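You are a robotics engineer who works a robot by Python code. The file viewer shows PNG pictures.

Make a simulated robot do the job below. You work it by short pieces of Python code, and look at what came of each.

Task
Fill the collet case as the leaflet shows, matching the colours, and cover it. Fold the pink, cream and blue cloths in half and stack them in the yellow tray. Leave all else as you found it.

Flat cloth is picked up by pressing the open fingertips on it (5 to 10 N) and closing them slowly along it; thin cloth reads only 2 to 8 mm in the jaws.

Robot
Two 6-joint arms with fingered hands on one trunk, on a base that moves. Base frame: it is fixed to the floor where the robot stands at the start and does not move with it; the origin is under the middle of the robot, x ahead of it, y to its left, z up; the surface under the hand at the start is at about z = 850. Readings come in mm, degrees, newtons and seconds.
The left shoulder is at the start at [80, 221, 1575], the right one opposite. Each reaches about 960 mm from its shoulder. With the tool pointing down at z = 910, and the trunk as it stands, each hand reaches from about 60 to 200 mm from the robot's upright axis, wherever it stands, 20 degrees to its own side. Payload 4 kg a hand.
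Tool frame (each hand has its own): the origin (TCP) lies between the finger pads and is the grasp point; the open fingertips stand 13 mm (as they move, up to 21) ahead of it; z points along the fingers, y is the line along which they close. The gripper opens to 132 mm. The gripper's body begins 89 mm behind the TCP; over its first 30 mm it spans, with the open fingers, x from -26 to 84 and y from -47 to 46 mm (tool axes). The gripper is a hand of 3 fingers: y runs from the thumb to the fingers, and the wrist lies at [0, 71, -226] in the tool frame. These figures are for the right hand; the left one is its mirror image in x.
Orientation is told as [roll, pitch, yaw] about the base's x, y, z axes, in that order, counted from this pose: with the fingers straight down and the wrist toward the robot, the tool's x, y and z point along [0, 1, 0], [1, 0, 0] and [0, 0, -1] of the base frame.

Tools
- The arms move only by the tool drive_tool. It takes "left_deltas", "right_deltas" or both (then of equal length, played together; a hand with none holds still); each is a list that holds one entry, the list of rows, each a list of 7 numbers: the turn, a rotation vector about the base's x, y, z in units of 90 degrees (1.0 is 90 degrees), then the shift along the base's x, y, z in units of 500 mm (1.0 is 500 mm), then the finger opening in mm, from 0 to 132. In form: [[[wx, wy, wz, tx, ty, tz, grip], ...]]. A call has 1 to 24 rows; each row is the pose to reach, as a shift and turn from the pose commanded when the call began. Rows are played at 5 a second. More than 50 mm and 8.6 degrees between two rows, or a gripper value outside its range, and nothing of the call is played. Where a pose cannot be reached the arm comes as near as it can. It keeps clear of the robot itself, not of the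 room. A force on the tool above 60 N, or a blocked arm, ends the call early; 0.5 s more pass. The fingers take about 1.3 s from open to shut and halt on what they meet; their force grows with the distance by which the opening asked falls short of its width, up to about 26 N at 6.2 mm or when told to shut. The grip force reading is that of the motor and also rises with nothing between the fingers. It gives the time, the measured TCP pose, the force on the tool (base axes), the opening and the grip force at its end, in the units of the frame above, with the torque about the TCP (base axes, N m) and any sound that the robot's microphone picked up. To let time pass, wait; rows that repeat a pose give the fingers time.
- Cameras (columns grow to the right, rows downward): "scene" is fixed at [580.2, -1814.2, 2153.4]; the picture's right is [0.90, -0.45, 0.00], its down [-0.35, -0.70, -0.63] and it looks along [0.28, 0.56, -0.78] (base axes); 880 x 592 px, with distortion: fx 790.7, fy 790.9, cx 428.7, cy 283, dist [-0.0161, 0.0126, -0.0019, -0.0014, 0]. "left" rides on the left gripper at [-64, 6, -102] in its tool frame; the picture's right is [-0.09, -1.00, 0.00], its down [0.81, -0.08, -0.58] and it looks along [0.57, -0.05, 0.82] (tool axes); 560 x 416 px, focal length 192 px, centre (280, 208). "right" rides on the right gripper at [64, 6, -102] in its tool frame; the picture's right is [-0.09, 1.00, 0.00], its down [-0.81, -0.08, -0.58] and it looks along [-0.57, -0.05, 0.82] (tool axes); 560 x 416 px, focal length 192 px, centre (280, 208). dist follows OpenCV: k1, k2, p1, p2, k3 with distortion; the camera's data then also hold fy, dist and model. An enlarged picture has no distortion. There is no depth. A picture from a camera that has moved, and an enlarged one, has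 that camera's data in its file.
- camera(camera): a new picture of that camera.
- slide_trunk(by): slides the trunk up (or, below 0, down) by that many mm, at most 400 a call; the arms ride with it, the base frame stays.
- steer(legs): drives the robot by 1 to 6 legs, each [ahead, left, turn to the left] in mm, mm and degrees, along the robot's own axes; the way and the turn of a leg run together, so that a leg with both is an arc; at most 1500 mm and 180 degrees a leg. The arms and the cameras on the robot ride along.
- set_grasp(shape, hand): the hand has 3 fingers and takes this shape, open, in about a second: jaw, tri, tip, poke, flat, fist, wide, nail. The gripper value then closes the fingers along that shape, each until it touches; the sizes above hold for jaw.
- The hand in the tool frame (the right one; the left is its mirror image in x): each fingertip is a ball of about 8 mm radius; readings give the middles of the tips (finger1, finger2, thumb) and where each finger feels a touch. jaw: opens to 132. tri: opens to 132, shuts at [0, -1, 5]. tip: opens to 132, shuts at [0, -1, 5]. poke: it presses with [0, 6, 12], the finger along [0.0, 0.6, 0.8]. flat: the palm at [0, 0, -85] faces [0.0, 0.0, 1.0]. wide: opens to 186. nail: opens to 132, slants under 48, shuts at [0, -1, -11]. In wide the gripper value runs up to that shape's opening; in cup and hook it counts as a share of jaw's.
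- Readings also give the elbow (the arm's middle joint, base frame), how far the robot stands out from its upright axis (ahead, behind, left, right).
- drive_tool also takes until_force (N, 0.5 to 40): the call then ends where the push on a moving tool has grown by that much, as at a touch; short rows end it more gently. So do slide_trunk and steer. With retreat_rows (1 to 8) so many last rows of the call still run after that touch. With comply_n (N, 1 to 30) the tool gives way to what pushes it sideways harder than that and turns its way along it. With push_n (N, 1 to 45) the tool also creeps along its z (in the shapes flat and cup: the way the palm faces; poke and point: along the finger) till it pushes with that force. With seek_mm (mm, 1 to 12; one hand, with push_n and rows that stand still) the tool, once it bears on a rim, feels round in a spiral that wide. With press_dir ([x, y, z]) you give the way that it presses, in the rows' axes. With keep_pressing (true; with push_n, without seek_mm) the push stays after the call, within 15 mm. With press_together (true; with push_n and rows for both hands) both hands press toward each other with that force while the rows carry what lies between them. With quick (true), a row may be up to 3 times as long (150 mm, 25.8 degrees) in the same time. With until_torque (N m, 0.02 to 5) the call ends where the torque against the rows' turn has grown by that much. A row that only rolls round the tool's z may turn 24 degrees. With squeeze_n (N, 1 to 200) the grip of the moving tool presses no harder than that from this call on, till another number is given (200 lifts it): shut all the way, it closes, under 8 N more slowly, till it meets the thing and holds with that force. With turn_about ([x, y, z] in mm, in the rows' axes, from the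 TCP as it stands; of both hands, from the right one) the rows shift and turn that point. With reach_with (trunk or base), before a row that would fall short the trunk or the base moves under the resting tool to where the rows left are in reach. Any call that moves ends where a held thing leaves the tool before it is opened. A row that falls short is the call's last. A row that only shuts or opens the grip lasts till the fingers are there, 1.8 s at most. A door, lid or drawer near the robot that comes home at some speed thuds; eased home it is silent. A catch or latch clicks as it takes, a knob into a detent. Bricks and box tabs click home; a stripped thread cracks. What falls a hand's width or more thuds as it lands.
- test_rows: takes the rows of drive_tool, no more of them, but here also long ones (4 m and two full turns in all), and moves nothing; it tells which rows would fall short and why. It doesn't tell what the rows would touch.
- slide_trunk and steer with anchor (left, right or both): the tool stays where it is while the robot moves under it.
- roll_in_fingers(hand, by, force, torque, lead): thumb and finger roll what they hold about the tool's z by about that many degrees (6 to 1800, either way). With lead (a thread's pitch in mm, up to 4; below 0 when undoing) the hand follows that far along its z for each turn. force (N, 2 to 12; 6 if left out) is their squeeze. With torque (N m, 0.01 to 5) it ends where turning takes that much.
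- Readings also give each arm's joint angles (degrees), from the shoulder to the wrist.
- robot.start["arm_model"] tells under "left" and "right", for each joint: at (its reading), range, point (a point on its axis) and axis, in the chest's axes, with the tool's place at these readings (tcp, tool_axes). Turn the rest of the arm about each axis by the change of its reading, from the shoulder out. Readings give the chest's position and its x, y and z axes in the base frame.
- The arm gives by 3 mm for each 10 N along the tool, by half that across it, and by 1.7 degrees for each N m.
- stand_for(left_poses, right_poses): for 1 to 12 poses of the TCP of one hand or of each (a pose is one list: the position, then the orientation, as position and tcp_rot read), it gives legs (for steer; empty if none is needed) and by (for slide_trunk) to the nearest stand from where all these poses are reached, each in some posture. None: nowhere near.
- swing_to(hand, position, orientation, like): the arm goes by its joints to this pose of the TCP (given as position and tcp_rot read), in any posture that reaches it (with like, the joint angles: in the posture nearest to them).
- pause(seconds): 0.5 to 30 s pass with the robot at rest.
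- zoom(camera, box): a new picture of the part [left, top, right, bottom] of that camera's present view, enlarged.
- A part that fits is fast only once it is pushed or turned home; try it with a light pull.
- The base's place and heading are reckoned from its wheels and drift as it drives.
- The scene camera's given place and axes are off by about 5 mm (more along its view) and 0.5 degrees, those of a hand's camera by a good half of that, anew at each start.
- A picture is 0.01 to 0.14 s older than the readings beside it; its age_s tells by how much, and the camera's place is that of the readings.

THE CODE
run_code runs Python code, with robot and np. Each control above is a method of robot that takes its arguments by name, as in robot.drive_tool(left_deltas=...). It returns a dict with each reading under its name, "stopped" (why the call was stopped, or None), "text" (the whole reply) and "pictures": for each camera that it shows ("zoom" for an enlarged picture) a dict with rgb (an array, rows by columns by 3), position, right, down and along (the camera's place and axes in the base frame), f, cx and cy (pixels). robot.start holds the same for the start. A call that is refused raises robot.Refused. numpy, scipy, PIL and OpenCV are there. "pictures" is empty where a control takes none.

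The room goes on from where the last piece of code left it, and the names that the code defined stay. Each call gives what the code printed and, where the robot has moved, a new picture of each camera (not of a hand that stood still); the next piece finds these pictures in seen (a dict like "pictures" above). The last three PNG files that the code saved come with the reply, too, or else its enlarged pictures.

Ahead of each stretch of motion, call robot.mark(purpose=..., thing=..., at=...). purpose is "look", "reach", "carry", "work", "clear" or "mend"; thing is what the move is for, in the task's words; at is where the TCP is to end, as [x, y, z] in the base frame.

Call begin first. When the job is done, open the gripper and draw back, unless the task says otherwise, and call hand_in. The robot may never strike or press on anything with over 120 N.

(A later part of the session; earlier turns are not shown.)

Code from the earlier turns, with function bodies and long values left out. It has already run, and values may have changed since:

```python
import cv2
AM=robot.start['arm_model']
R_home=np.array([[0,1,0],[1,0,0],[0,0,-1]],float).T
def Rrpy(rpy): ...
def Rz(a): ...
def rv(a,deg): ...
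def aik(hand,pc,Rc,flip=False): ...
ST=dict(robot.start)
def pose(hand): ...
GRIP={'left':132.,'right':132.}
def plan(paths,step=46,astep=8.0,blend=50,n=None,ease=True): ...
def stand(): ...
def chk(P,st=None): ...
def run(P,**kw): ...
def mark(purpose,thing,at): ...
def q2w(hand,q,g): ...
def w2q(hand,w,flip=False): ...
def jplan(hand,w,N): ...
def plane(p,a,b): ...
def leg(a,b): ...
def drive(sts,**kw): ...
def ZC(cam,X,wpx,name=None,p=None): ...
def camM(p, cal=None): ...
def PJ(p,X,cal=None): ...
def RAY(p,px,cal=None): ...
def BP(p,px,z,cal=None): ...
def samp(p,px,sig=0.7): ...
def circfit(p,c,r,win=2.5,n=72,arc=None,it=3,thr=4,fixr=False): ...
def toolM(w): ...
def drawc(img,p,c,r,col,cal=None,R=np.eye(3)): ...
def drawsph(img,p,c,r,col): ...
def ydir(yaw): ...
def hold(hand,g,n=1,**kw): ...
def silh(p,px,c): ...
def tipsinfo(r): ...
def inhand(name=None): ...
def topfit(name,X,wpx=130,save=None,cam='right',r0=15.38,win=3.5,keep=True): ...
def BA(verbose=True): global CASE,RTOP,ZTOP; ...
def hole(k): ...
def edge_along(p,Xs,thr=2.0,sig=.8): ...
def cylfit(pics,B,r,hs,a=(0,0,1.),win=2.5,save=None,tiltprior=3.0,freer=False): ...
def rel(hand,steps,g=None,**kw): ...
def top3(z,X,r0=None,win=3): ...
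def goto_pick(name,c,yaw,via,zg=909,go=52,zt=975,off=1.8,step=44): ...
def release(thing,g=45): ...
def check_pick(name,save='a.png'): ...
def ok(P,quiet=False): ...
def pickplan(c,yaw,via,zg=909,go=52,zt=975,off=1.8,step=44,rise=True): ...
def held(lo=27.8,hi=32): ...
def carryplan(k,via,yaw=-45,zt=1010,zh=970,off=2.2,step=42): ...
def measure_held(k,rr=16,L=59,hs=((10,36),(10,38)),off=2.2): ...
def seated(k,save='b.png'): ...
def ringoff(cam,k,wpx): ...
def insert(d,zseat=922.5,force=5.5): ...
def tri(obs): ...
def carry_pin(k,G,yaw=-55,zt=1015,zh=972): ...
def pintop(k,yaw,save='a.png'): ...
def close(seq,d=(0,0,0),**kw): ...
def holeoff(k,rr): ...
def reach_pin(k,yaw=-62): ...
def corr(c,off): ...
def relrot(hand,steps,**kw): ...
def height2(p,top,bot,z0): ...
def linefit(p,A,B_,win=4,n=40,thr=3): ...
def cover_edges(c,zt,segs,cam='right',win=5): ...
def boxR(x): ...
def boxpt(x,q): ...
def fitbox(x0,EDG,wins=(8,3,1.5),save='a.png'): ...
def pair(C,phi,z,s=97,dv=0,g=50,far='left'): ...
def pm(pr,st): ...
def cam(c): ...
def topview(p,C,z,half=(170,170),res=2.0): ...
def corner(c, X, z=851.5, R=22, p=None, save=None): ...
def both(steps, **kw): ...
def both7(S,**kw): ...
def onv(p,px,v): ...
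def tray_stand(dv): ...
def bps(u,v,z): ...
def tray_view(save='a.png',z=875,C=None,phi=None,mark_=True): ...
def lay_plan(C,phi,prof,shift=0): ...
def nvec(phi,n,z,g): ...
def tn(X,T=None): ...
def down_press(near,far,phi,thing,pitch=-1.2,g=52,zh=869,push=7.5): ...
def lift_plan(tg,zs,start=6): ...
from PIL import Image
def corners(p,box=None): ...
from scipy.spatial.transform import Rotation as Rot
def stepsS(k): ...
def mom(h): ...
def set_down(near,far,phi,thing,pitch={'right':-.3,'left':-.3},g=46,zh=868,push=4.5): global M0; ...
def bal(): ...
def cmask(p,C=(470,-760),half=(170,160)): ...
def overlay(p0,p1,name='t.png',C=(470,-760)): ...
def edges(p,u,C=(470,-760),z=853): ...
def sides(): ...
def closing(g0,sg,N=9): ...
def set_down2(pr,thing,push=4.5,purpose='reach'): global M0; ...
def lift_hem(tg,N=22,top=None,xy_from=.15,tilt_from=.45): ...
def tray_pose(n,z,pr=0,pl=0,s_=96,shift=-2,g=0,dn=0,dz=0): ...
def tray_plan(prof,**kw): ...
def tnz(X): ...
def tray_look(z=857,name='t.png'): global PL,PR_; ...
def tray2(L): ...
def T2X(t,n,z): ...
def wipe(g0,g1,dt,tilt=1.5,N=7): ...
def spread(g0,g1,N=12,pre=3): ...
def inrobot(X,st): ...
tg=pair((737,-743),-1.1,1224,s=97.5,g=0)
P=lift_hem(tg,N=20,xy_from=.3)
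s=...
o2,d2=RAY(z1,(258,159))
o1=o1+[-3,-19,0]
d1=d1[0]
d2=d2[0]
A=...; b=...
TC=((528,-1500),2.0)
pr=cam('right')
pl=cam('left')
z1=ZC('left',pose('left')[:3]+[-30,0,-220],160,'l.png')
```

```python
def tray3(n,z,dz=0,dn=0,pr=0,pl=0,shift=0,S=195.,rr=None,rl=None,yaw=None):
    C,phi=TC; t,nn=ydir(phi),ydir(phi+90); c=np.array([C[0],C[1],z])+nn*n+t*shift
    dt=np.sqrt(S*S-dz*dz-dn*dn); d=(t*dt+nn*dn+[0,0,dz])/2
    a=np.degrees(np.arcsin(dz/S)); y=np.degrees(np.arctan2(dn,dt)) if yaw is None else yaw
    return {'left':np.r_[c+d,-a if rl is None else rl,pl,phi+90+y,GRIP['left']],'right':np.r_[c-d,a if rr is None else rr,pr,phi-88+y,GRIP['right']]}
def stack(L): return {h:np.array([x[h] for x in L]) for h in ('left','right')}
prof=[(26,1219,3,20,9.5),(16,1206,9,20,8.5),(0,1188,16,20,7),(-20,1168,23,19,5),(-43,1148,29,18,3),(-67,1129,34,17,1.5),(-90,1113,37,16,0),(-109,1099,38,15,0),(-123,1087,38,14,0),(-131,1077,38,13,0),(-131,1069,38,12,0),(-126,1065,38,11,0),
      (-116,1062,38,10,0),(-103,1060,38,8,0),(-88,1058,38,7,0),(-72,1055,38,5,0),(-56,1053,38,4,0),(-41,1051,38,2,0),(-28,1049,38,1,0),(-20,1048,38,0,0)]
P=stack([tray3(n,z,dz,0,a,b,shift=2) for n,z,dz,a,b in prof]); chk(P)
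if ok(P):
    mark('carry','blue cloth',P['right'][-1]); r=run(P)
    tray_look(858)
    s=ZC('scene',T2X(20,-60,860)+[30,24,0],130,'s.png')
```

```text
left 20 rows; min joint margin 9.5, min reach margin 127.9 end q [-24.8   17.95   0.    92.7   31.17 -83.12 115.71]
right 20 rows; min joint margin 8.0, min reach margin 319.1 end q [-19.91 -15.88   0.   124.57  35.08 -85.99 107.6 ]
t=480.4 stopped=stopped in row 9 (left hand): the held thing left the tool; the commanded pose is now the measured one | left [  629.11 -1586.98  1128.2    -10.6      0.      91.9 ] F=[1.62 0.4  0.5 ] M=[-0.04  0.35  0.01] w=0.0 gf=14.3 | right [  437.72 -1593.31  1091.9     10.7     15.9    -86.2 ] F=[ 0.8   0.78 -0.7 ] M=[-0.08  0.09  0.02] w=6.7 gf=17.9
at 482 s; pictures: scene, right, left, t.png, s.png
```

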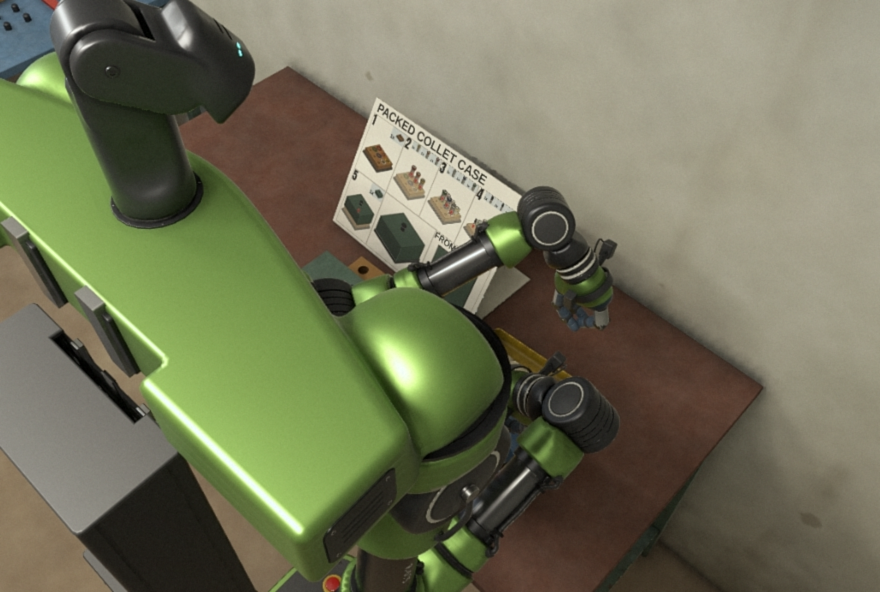

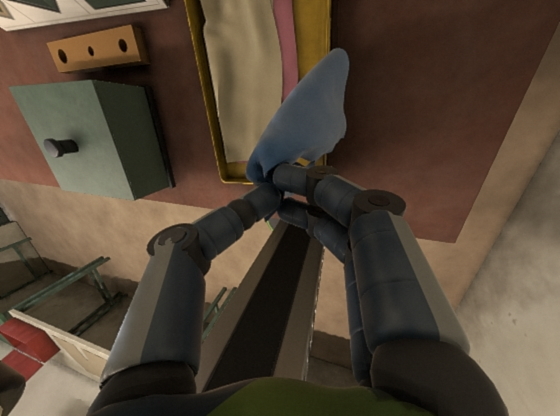

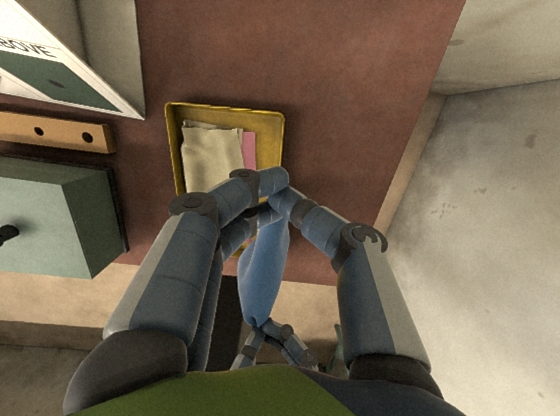

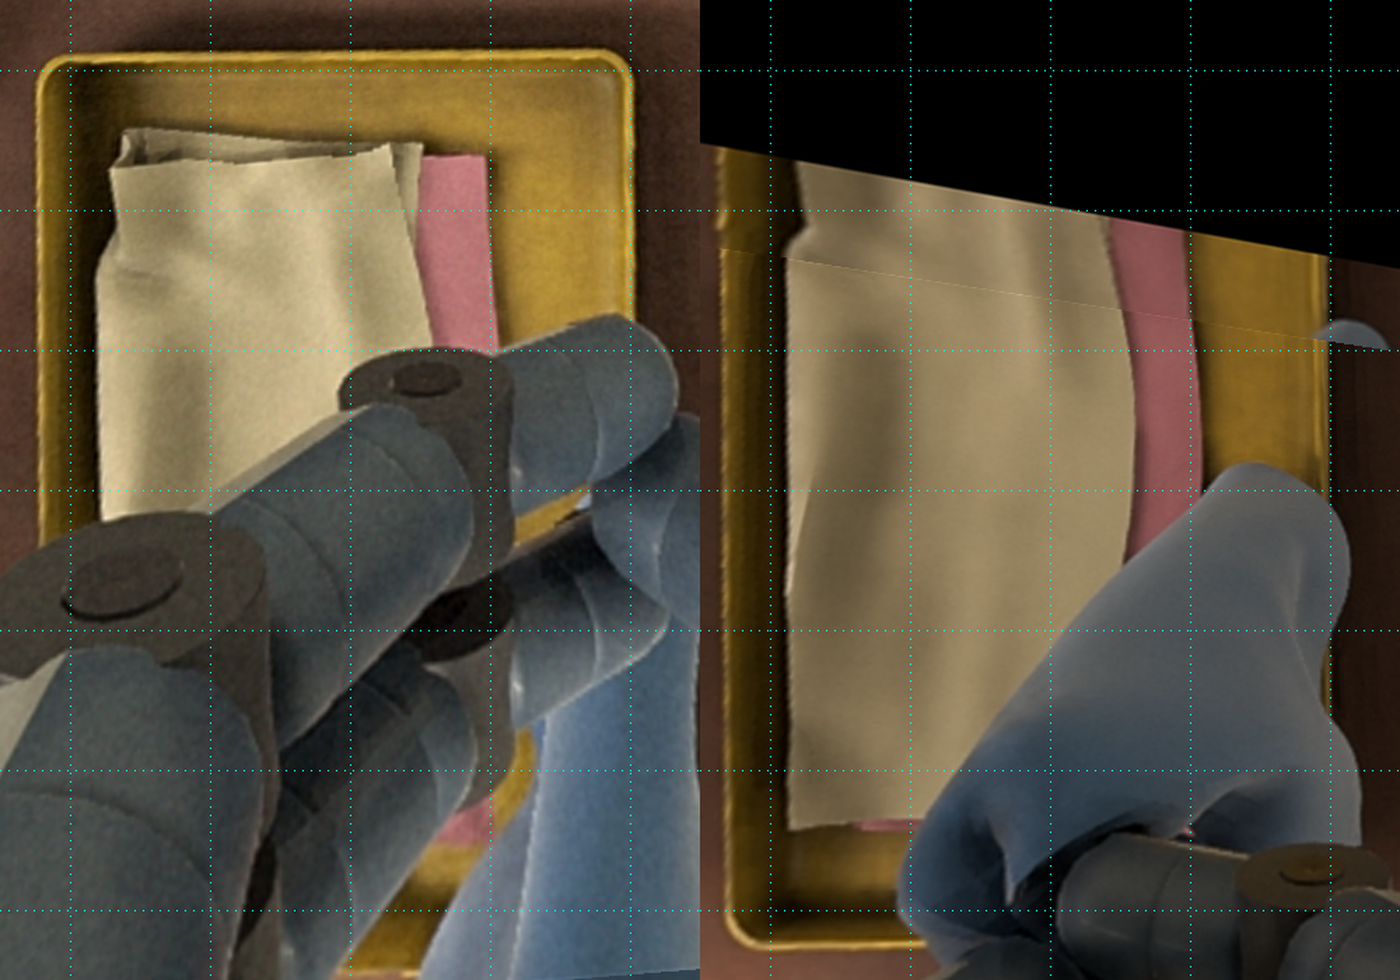

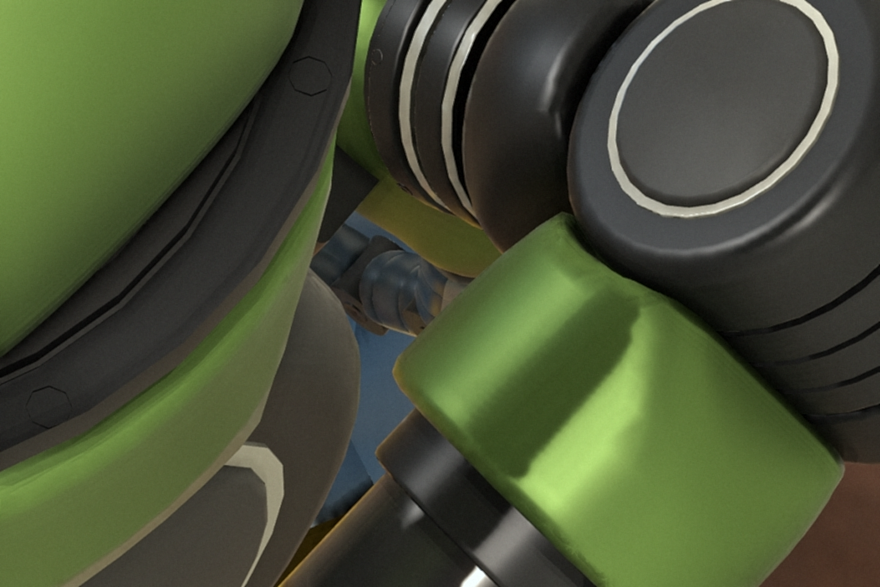

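```python
wr,wl=pose('right'),pose('left'); print(tnz(wr[:3]),tnz(wl[:3]))
R1=np.r_[T2X(-92,-85,1170),18,17,-86,0]; R2=np.r_[T2X(-85,-50,1235),24,16,-86,0]
L1=np.r_[T2X(115,-20,1160),-5,2,92,40]; L2=np.r_[T2X(125,50,1170),0,6,92,80]
P=plan({'right':[R1,R2],'left':[L1,L2]},step=26,blend=30); chk(P)
if ok(P):
    mark('mend','blue cloth',R2); r=run(P)
    z1=ZC('left',T2X(-50,-50,1050),300,'l.png'); z2=ZC('right',T2X(-50,-50,1050),360,'r.png')
```

```text
[[ -93.5  -90.1 1091.9]] [[  98.   -90.5 1128.2]]
right 8 rows; min joint margin -3.8, min reach margin 360.6 end q [  -1.3    -9.75    0.    150.75   56.94 -101.84  116.09]
left 8 rows; min joint margin 11.5, min reach margin 165.1 end q [ -12.13   28.5     0.     93.68   46.07 -103.54  122.22]
['right hand would fall short: row 6, 7, 8 (row 6: joint 3 at its end (1 is at the shoulder); short by 13.0 mm and 1.0 degrees; no clear posture reaches the last pose from here; it does with the base -71.0 mm ahead and 71.0 to the left; it does with the tool turned by [13.0, 4.0, 6.0] degrees about the base axes; with reach_with the robot looks for a place from which the rows are in reach)']
at 485 s; pictures: scene
```

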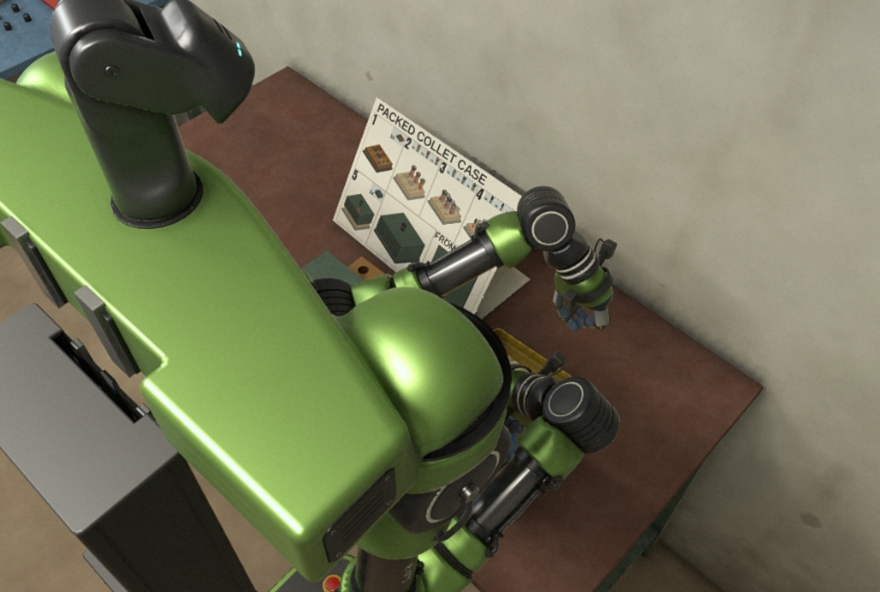

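```python
R1=np.r_[T2X(-84,-85,1160),13,18,-86,0]; R2=np.r_[T2X(-55,-55,1215),14,20,-86,0]
L1=np.r_[T2X(120,-20,1160),-5,2,92,40]; L2=np.r_[T2X(140,60,1170),0,6,92,80]
P=plan({'right':[R1,R2],'left':[L1,L2]},step=26,blend=30); chk(P)
if ok(P):
    mark('mend','blue cloth',R2); r=run(P)
    z1=ZC('left',T2X(-40,-55,1050),260,'l.png'); z2=ZC('right',T2X(-40,-55,1050),360,'r.png')
```

```text
right 8 rows; min joint margin 7.7, min reach margin 356.6 end q [   2.8    -1.8     0.    138.86   65.61 -106.54  120.28]
left 8 rows; min joint margin 11.4, min reach margin 162.7 end q [ -10.72   30.24    0.     90.72   46.39 -103.57  120.46]
t=489.2 stopped=None | right [  475.05 -1555.83  1216.2     14.3     20.     -85.7 ] F=[ 0.42  1.23 -1.1 ] M=[-0.1   0.04 -0.02] w=6.7 gf=18.6 | left [  665.65 -1434.15  1171.2      0.1      6.2     91.9 ] F=[2.47 0.42 1.1 ] M=[-0.03  0.47 -0.03] w=78.8 gf=0.0
at 490 s; pictures: scene, right, left, l.png, r.png
```

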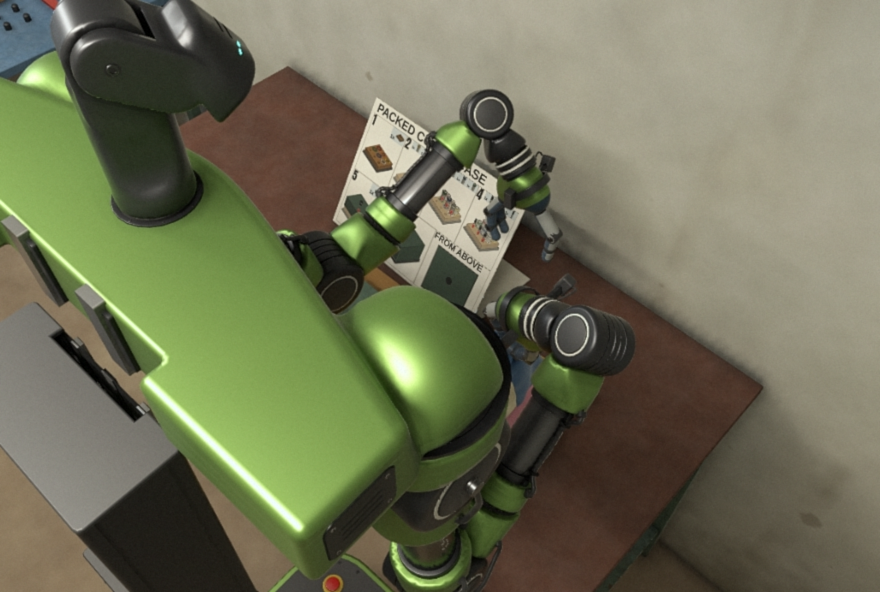

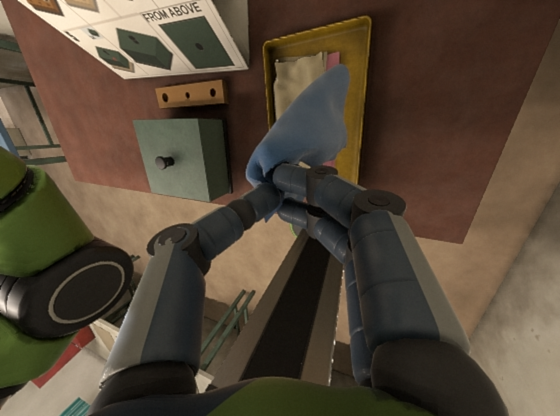

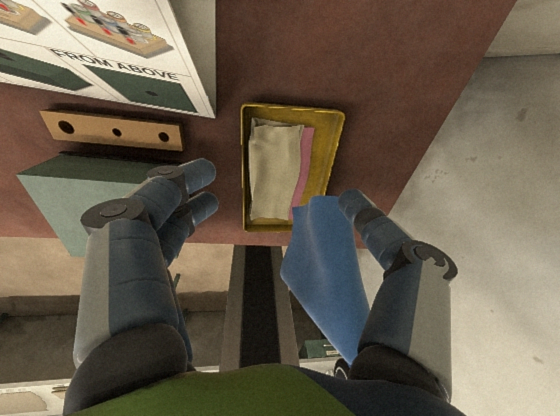

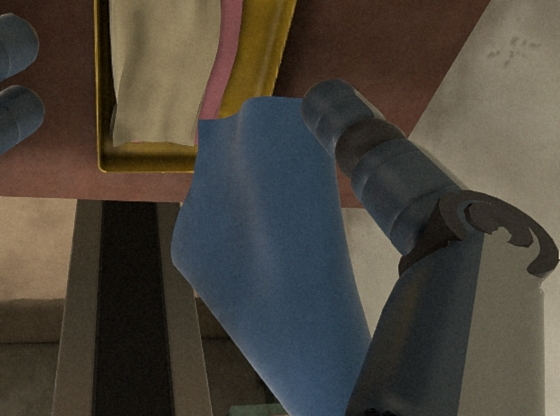

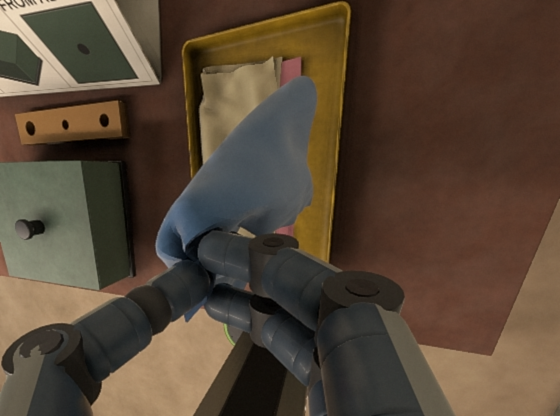

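```python
pr=cam('right'); pl=cam('left')
print('table edge',BP(pr,(463,243),850),BP(pr,(520,90),850),BP(pl,(515,5),850),BP(pl,(420,150),850))
print('lowest',[tnz(BP(pl,(293,207),z))[0] for z in (890,910,930)])
print('crest end',tri([(pr,(343,66)),(pl,(325,197))]))
print(ST["right joints allow a turn about the tool's z of"],ST['right_joint angles'])
z2=ZC('right',T2X(-20,-80,1050),170,'r.png')
for hd in (-14,-20):
    st=(59.3,-1475.4,hd,1546.4); print(hd)
    chk({'right':np.array([[660,-1705,1165,0,0,5,0]])},st); chk({'right':np.array([[520,-1705,1010,0,0,5,0]])},st); chk({'right':np.array([[365,-1705,872,0,0,5,0]])},st)
    chk({'left':np.array([[560,-1735,865,0,0,85,30]])},st)
```

```text
table edge [[  281.23 -1830.55   850.  ]] [[  564.27 -1826.87   850.  ]] [[  880.27 -1848.86   850.  ]] [[  626.29 -1822.02   850.  ]]
lowest [array([-61.9, -24.5, 890. ]), array([-47.9, -19.3, 910. ]), array([-33.9, -14. , 930. ])]
crest end (array([  580.36, -1555.65,  1009.05]), [13.94, 13.94])
[40.0, -10.0] [2.8, -2.0, 0.0, 139.8, 65.7, -106.6, 120.4]
-14
right 1 rows; min joint margin -31.3, min reach margin 55.5 end q [ -14.77   48.87    0.     57.46   -4.75 -146.33   -7.27]
right 1 rows; min joint margin -25.9, min reach margin 126.1 end q [ -15.02   19.81    0.     81.03   -3.92 -140.87   -6.17]
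right 1 rows; min joint margin -9.0, min reach margin 150.2 end q [ -15.51   -3.6     0.     87.55   -2.6  -124.03   -4.2 ]
left 1 rows; min joint margin 33.9, min reach margin 15.4 end q [-31.81  32.43   0.    35.88  41.08 -47.82 108.11]
-20
right 1 rows; min joint margin -26.0, min reach margin 31.8 end q [ -20.86   54.63    0.     46.35   -4.08 -140.98   -6.42]
right 1 rows; min joint margin -23.8, min reach margin 105.2 end q [ -21.12   23.88    0.     74.9    -3.64 -138.8    -5.79]
right 1 rows; min joint margin -8.7, min reach margin 134.8 end q [ -21.63    0.2     0.     83.45   -2.49 -123.72   -4.05]
left 1 rows; min joint margin 45.4, min reach margin 33.9 end q [-26.23  25.62   0.    47.42  38.35 -51.2  112.49]
at 491 s; pictures: r.png
```

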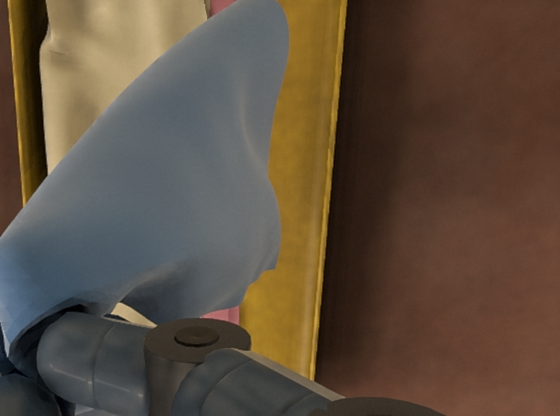

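```python
st=(59.3,-1475.4,-20,1546.4)
for w in ([650,-1712,1170,0,-38,0,0],[650,-1712,1170,0,-45,0,0],[650,-1712,1170,-10,-45,0,0],[520,-1712,1030,0,-42,0,0],[365,-1712,895,0,-30,0,0],[365,-1712,895,0,-20,0,0],[365,-1712,895,0,-20,-30,0]):
    print(w,end=' '); chk({'right':np.array([w],float)},st)
print(AM['right']['range'])
```

```text
[650, -1712, 1170, 0, -38, 0, 0] right 1 rows; min joint margin -11.3, min reach margin 190.1 end q [ -19.65   26.75    0.     97.41    0.14 -126.32   -0.27]
[650, -1712, 1170, 0, -45, 0, 0] right 1 rows; min joint margin -4.9, min reach margin 211.5 end q [ -19.63   22.37    0.    102.33    0.18 -119.86   -0.26]
[650, -1712, 1170, -10, -45, 0, 0] right 1 rows; min joint margin -4.9, min reach margin 207.2 end q [ -24.27   22.71    0.    101.36   -9.04 -119.91    6.24]
[520, -1712, 1030, 0, -42, 0, 0] right 1 rows; min joint margin 8.3, min reach margin 249.3 end q [ -19.55   -1.96    0.    110.56    0.15 -106.75   -0.4 ]
[365, -1712, 895, 0, -30, 0, 0] right 1 rows; min joint margin 17.7, min reach margin 228.9 end q [-19.42 -19.09   0.   106.2    0.02 -97.26  -0.59]
[365, -1712, 895, 0, -20, 0, 0] right 1 rows; min joint margin 5.6, min reach margin 211.1 end q [ -19.5   -13.05    0.    102.25   -0.06 -109.35   -0.53]
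[365, -1712, 895, 0, -20, -30, 0] right 1 rows; min joint margin 8.5, min reach margin 210.3 end q [ -20.54  -12.83    0.    102.06   10.57 -106.53   32.  ]
[[-107.0, 107.0], [-66.0, 124.0], [0.0, 0.0], [2.0, 147.0], [-164.0, 164.0], [-115.0, 115.0], [-172.0, 172.0]]
at 491 s; pictures: none, as the robot has not moved
```

```python
mark('mend','blue cloth',(365,-1712,893))
st=stand(); r=drive([(st[0],st[1],-20)])
wr,wl=pose('right'),pose('left')
Rw=[np.r_[480,-1706,1212,8,0,-75,0],np.r_[580,-1710,1203,3,-32,-35,0],np.r_[660,-1712,1192,0,-52,-5,0],np.r_[688,-1712,1180,0,-56,2,0]]
Lw=[np.r_[635,-1540,1150,0,3,72,60],np.r_[615,-1470,1090,0,0,72,40],np.r_[610,-1468,1060,0,0,72,38]]
P=plan({'right':Rw,'left':Lw},step=40,blend=30); 
N=len(P['right']); 
Lp=plan({'left':Lw},step=40,blend=30,n=max(6,N-6))['left']; P['left']=np.vstack([Lp,np.repeat(Lp[-1:],N-len(Lp),0)])
chk(P); print(np.round(np.linalg.norm(P['left'][:,:3]-P['right'][:,:3],axis=1))); good=ok(P); print(good)
```

```text
legs [[  0.    0.  -21.2]] stand [   58.9  -1473.14   -19.8   1546.4 ]
t=493.0 stopped=None | right [  417.3  -1700.51  1215.9     14.3     20.    -107.  ] F=[ 1.06  1.22 -0.7 ] M=[-0.13  0.13 -0.01] w=6.7 gf=18.0 | left [  639.33 -1656.49  1171.       0.1      6.2     70.6 ] F=[2.44 0.01 1.3 ] M=[ 0.07  0.43 -0.02] w=79.1 gf=0.0
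right 19 rows; min joint margin -27.2, min reach margin 206.6 end q [ -18.55   21.31    0.    101.23    1.06 -106.72   -2.78]
left 19 rows; min joint margin 2.1, min reach margin 165.1 end q [   5.25   10.6     0.    102.5    42.9  -109.79  102.98]
[227. 221. 219. 219. 221. 226. 232. 239. 248. 260. 272. 279. 281. 280. 279. 280. 281. 282. 283.]
['right hand would fall short: row 3, 4, 5, 6, 7, 8, 9, 10, 11, 12, 13, 14, 15, 16, 17, 18, 19 (row 3: joint 5 at its end (1 is at the shoulder); short by 12.0 mm and 8.0 degrees; another posture of the arm reaches the last pose; with reach_with the robot looks for a place from which the rows are in reach)']
False
at 493 s; pictures: scene, right, left
```

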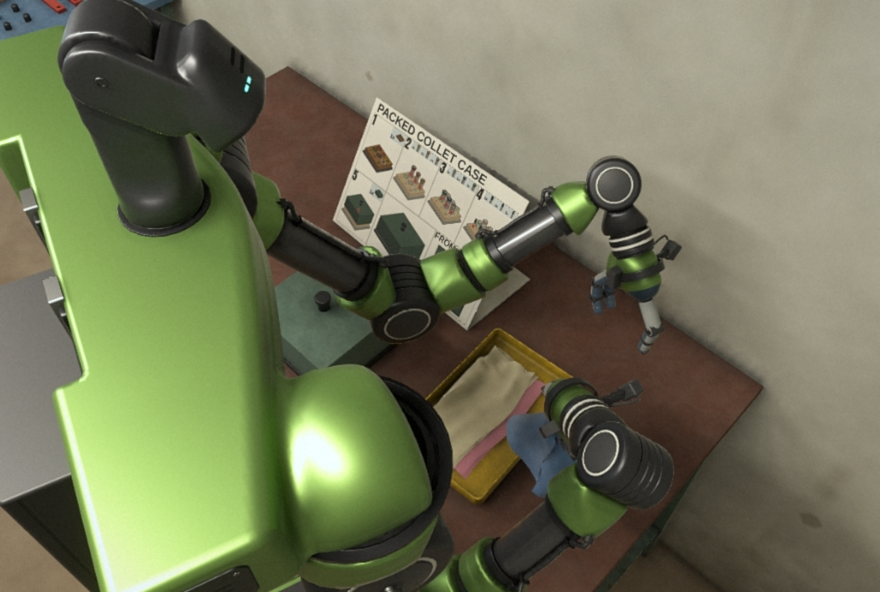

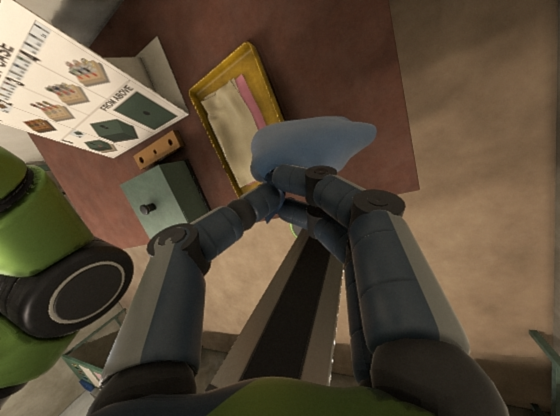

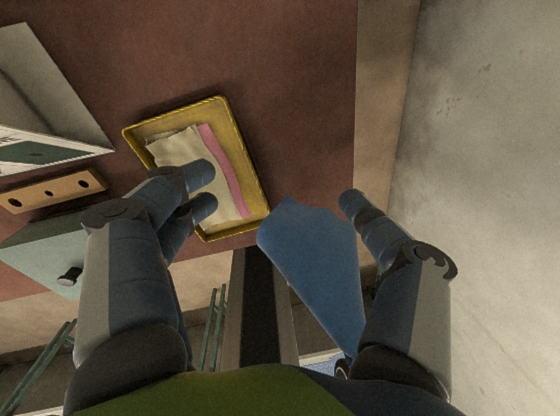

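```python
def fk(hand,q,st=None):
    st=st or stand(); m=AM[hand]; Pn=np.array(m['point']); A=np.array(m['axis']); at=np.array(m['at'])
    p=np.array(m['tcp'],float); R=np.array(m['tool_axes']).T
    for i in reversed(range(7)):
        if i==2: continue
        Ri=rv(A[i],q[i]-at[i]); p=Pn[i]+Ri@(p-Pn[i]); R=Ri@R
    p=Rz(st[2])@(p+[5,0,0])+[st[0],st[1],st[3]]; R=Rz(st[2])@R
    return np.r_[p,Rot.from_matrix(R@R_home.T).as_euler('xyz',degrees=True)]
def ikq(hand,w,st=None):
    st=st or stand(); pc=Rz(-st[2])@(np.array(w[:3])-np.array([st[0],st[1],st[3]]))-np.array([5,0,0]); return aik(hand,pc,Rz(-st[2])@Rrpy(w[3:6]))[0]
q0=ikq('right',pose('right')); q1=ikq('right',Rw[-1]); print(fk('right',q0),fk('right',q1))
N=19; wts=np.r_[.4,.7,np.ones(N-5),.8,.6,.35]; f=np.cumsum(wts)/wts.sum()
R_=np.array([np.r_[fk('right',q0+(q1-q0)*x),0] for x in f]); print(np.round(R_[::3]))
Lw=[np.r_[630,-1545,1130,0,8,71,60],np.r_[612,-1478,1065,0,6,71,40],np.r_[608,-1470,1040,0,4,71,38]]
Lp=plan({'left':Lw},step=40,blend=30,n=11)['left']
P={'right':R_,'left':np.vstack([Lp,np.repeat(Lp[-1:],N-len(Lp),0)])}
chk(P); print(np.round(np.linalg.norm(P['left'][:,:3]-P['right'][:,:3],axis=1))); good=ok(P); print(good)
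```

```text
[  417.3  -1700.45  1215.94    14.3     20.    -107.  ] [  687.99 -1711.93  1180.02     0.     -56.       2.  ]
[[  426. -1705.  1213.    16.    18.  -105.     0.]
 [  483. -1734.  1198.    28.     6.   -96.     0.]
 [  541. -1755.  1190.    37.   -11.   -86.     0.]
 [  593. -1761.  1189.    40.   -28.   -73.     0.]
 [  638. -1751.  1189.    35.   -45.   -55.     0.]
 [  673. -1729.  1185.    16.   -55.   -22.     0.]
 [  688. -1712.  1180.     0.   -56.     2.     0.]]
right 19 rows; min joint margin 8.3, min reach margin 206.6 end q [ -18.56   21.31    0.    101.24    1.06 -106.72   -2.78]
left 19 rows; min joint margin 5.4, min reach margin 165.5 end q [   6.96    9.78    0.     99.19   46.42 -107.86   99.35]
[226. 222. 220. 226. 237. 252. 268. 287. 307. 320. 325. 323. 319. 315. 310. 303. 298. 293. 291.]
True
at 496 s; pictures: scene
```

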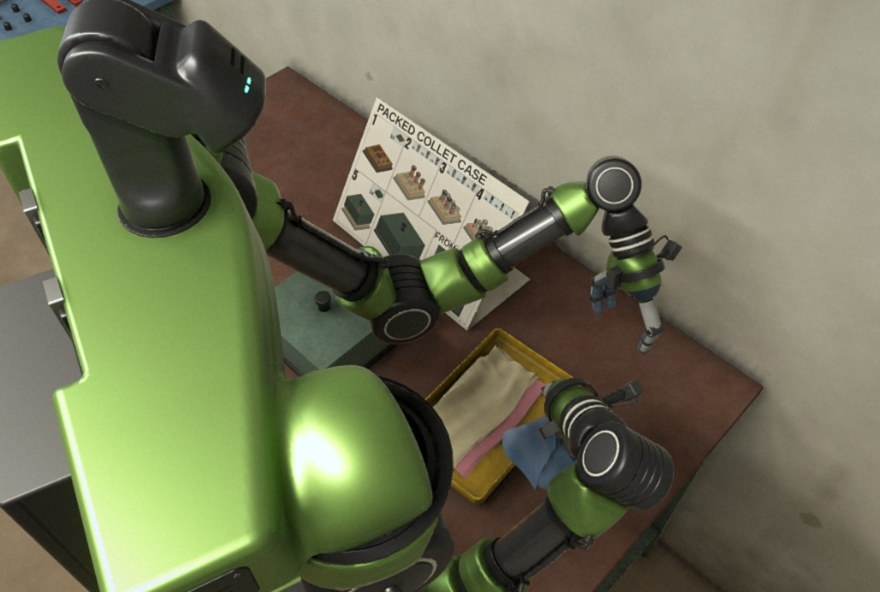

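```python
st_=np.array([np.degrees(np.linalg.norm(Rot.from_matrix(Rrpy(a[3:6])@Rrpy(b[3:6]).T).as_rotvec())) for a,b in zip(R_[1:],R_[:-1])]); print(st_.max())
if good and st_.max()<8.5:
    r=run(P)
    s=ZC('scene',(715,-1690,1030),260,'s.png'); z1=ZC('left',(688,-1712,1020),260,'l.png')
```

```text
8.027243298538735
t=503.1 stopped=None | right [  688.47 -1711.59  1180.      -0.2    -55.8      2.1 ] F=[-2.39  4.74  2.6 ] M=[-0.52  0.15 -0.48] w=6.9 gf=17.3 | left [  608.07 -1469.32  1040.       0.1      3.9     71.1 ] F=[2.44 0.01 2.  ] M=[0.09 0.45 0.01] w=37.4 gf=0.0
at 504 s; pictures: scene, right, left, s.png, l.png
```

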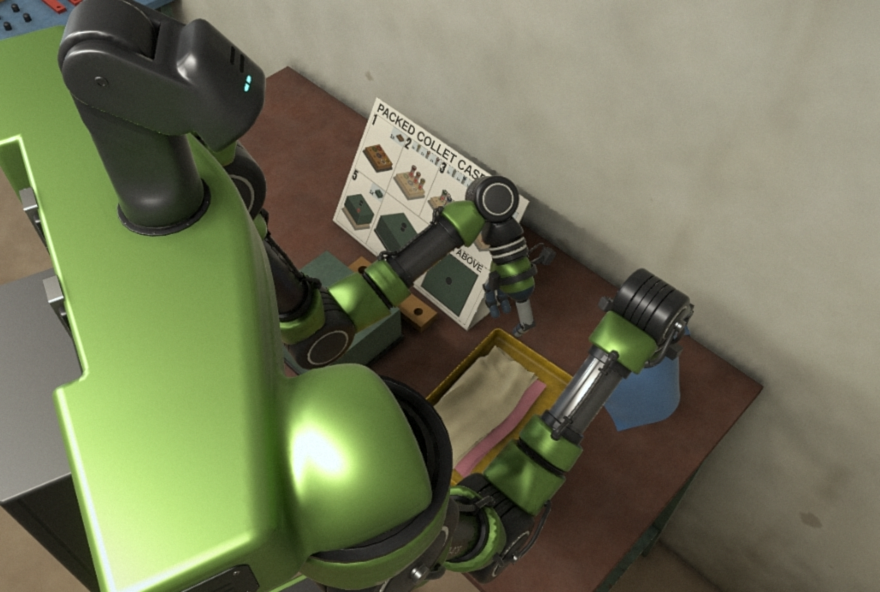

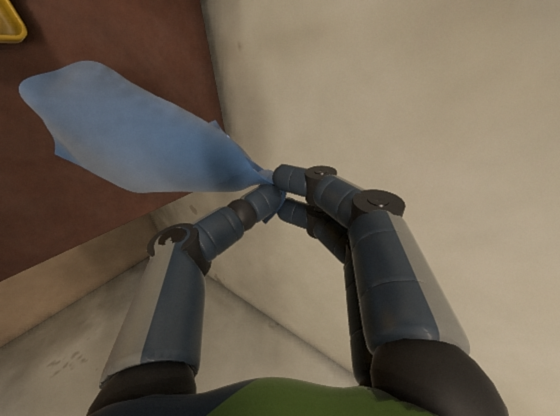

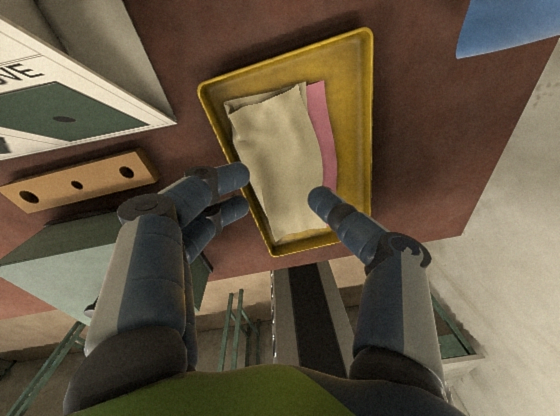

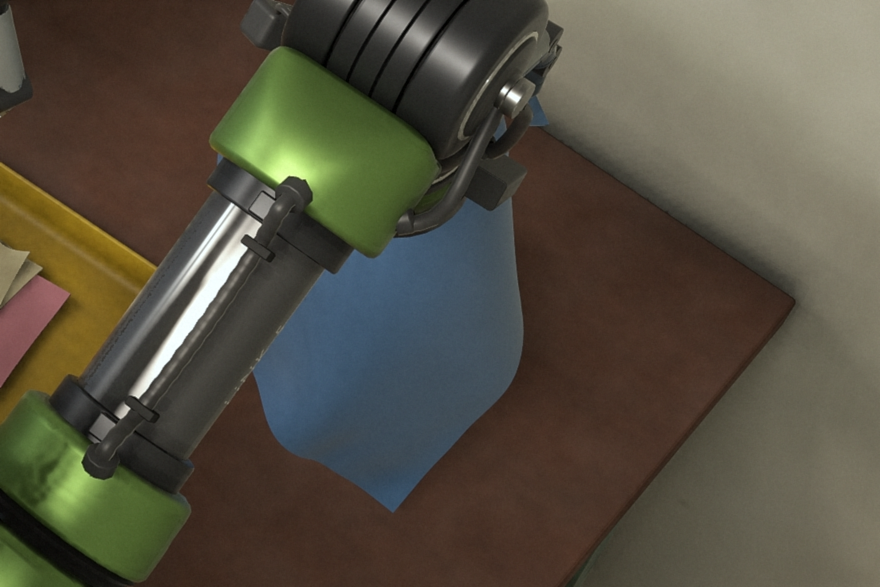

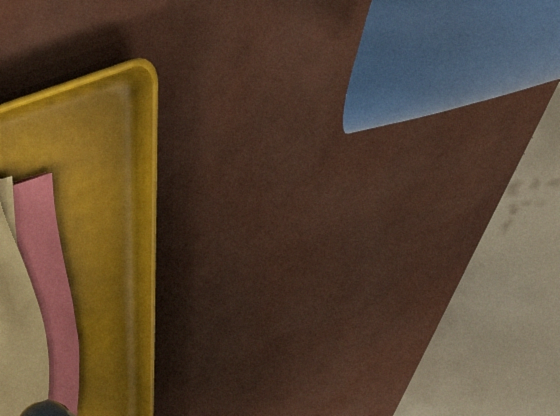

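```python
o1,d1=RAY(s,(394,511)); o2,d2=RAY(z1,(346,133)); o1=o1+[-30,-24,0]; d1=d1[0]; d2=d2[0]
A=np.zeros((3,3)); b=np.zeros(3)
for o,d in ((o1,d1),(o2,d2)): M=np.eye(3)-np.outer(d,d); A+=M; b+=M@o
print('lowest corner',np.linalg.solve(A,b))
prof=[(684,1174,-55.5),(674,1162,-55),(658,1147,-54),(638,1130,-52.5),(615,1110,-51),(591,1088,-49),(566,1064,-47),(541,1040,-45),(516,1016,-43),(491,992,-41),(466,969,-39),(442,948,-37),(419,929,-35),(398,913,-33),(380,902,-32),(367,896,-31),(362,894,-31)]
P={'right':np.array([[u,-1716,z,0,p,2,0] for u,z,p in prof],float)}; chk(P)
if ok(P):
    mark('mend','blue cloth',P['right'][-1]); r=run(P)
    s=ZC('scene',(540,-1690,860),300,'s.png'); z1=ZC('left',(540,-1712,860),260,'l.png')
```

```text
lowest corner [  644.75 -1738.76   860.8 ]
right 17 rows; min joint margin 8.3, min reach margin 207.0 end q [-17.29 -20.12   0.   106.63  -0.59 -95.64  -4.53]
t=511.0 stopped=None | right [  361.59 -1716.12   894.5      0.2    -31.3      2.1 ] F=[-0.94  4.34  0.9 ] M=[-0.64  0.01 -0.15] w=6.9 gf=18.0
at 511 s; pictures: scene, right, s.png, l.png
```

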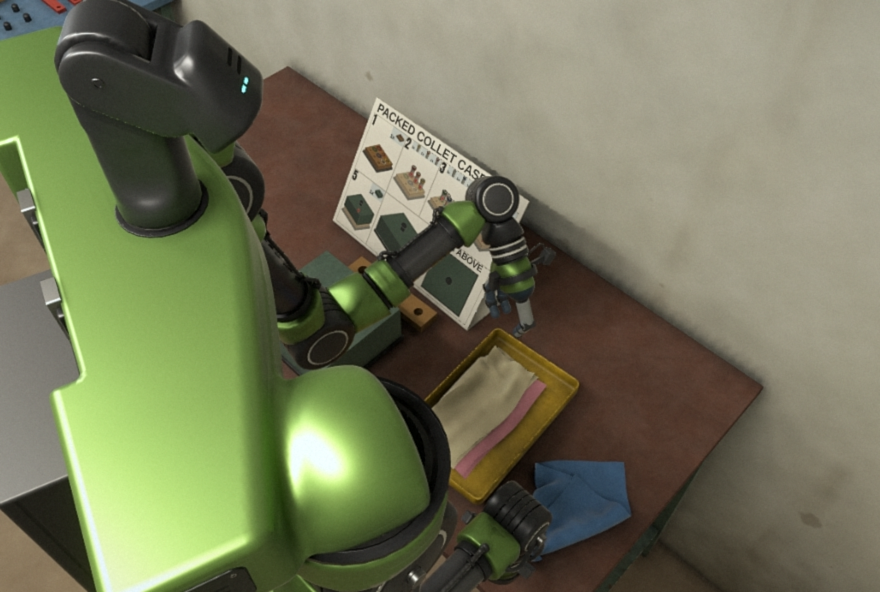

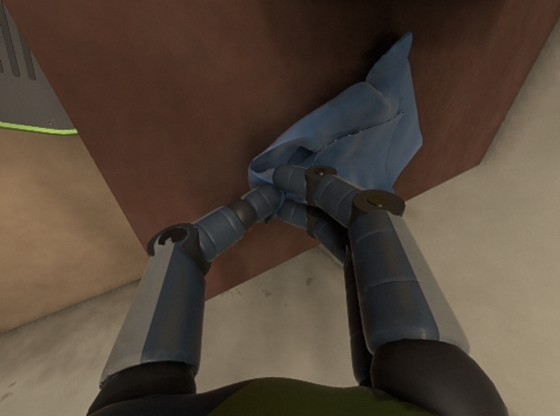

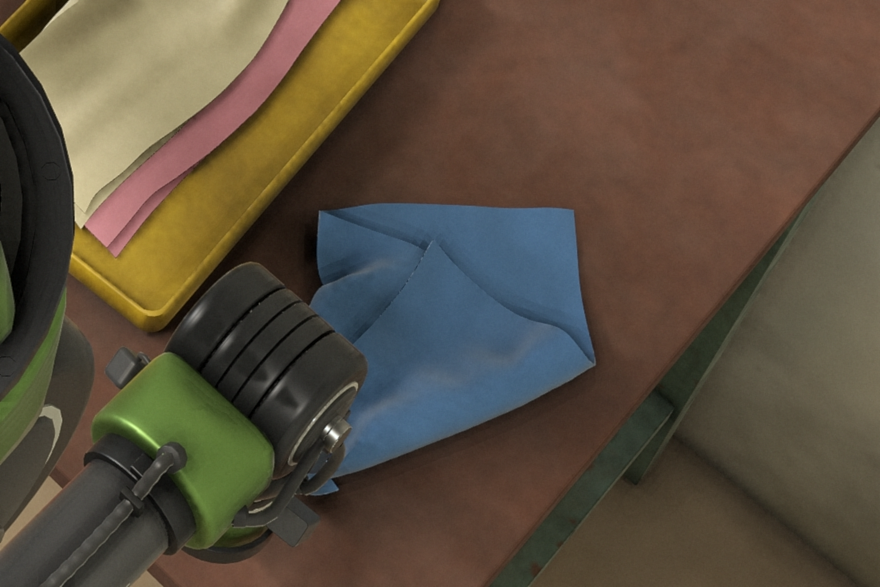

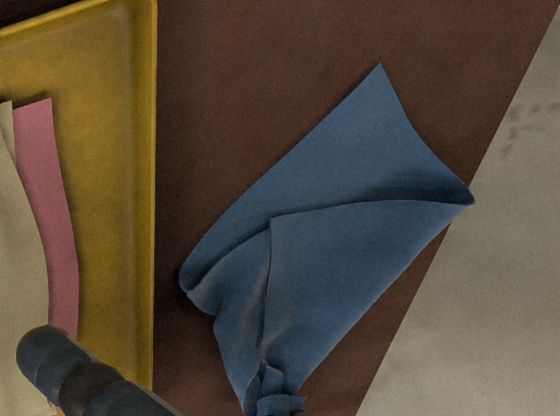

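```python
s=ZC('scene',(560,-1690,860),200,'s.png'); z1=ZC('left',(520,-1712,860),230); pr=ZC('right',(500,-1700,865),260,'r.png')
def gridview(p,C,z,half,off=(0,0),res=3):
    im,us,vs=topview(p,(C[0]+off[0],C[1]+off[1]),z,half=half,res=res); im=im.copy()
    for u in np.arange(np.ceil((C[0]-half[0])/50)*50,C[0]+half[0],50): im[min(im.shape[0]-1,int((C[0]+half[0]-u)*res)),::6]=(0,255,255); cv2.putText(im,str(int(u)),(2,int((C[0]+half[0]-u)*res)-2),0,.45,(0,255,255),1)
    for v in np.arange(np.ceil((C[1]-half[1])/50)*50,C[1]+half[1],50): im[::6,min(im.shape[1]-1,int((C[1]+half[1]-v)*res))]=(0,255,255); cv2.putText(im,str(int(v)),(int((C[1]+half[1]-v)*res)+2,12),0,.45,(0,255,255),1)
    return im
def bright(im,k=1.6): return np.clip(im.astype(float)*k,0,255).astype(np.uint8)
Image.fromarray(np.hstack([bright(gridview(z1,(510,-1712),858,(175,130)),1.8),bright(gridview(s,(510,-1712),858,(175,130),off=(32,24)),1.3)])).save('t.png')
```

```text
at 511 s; pictures: s.png, r.png, t.png
```

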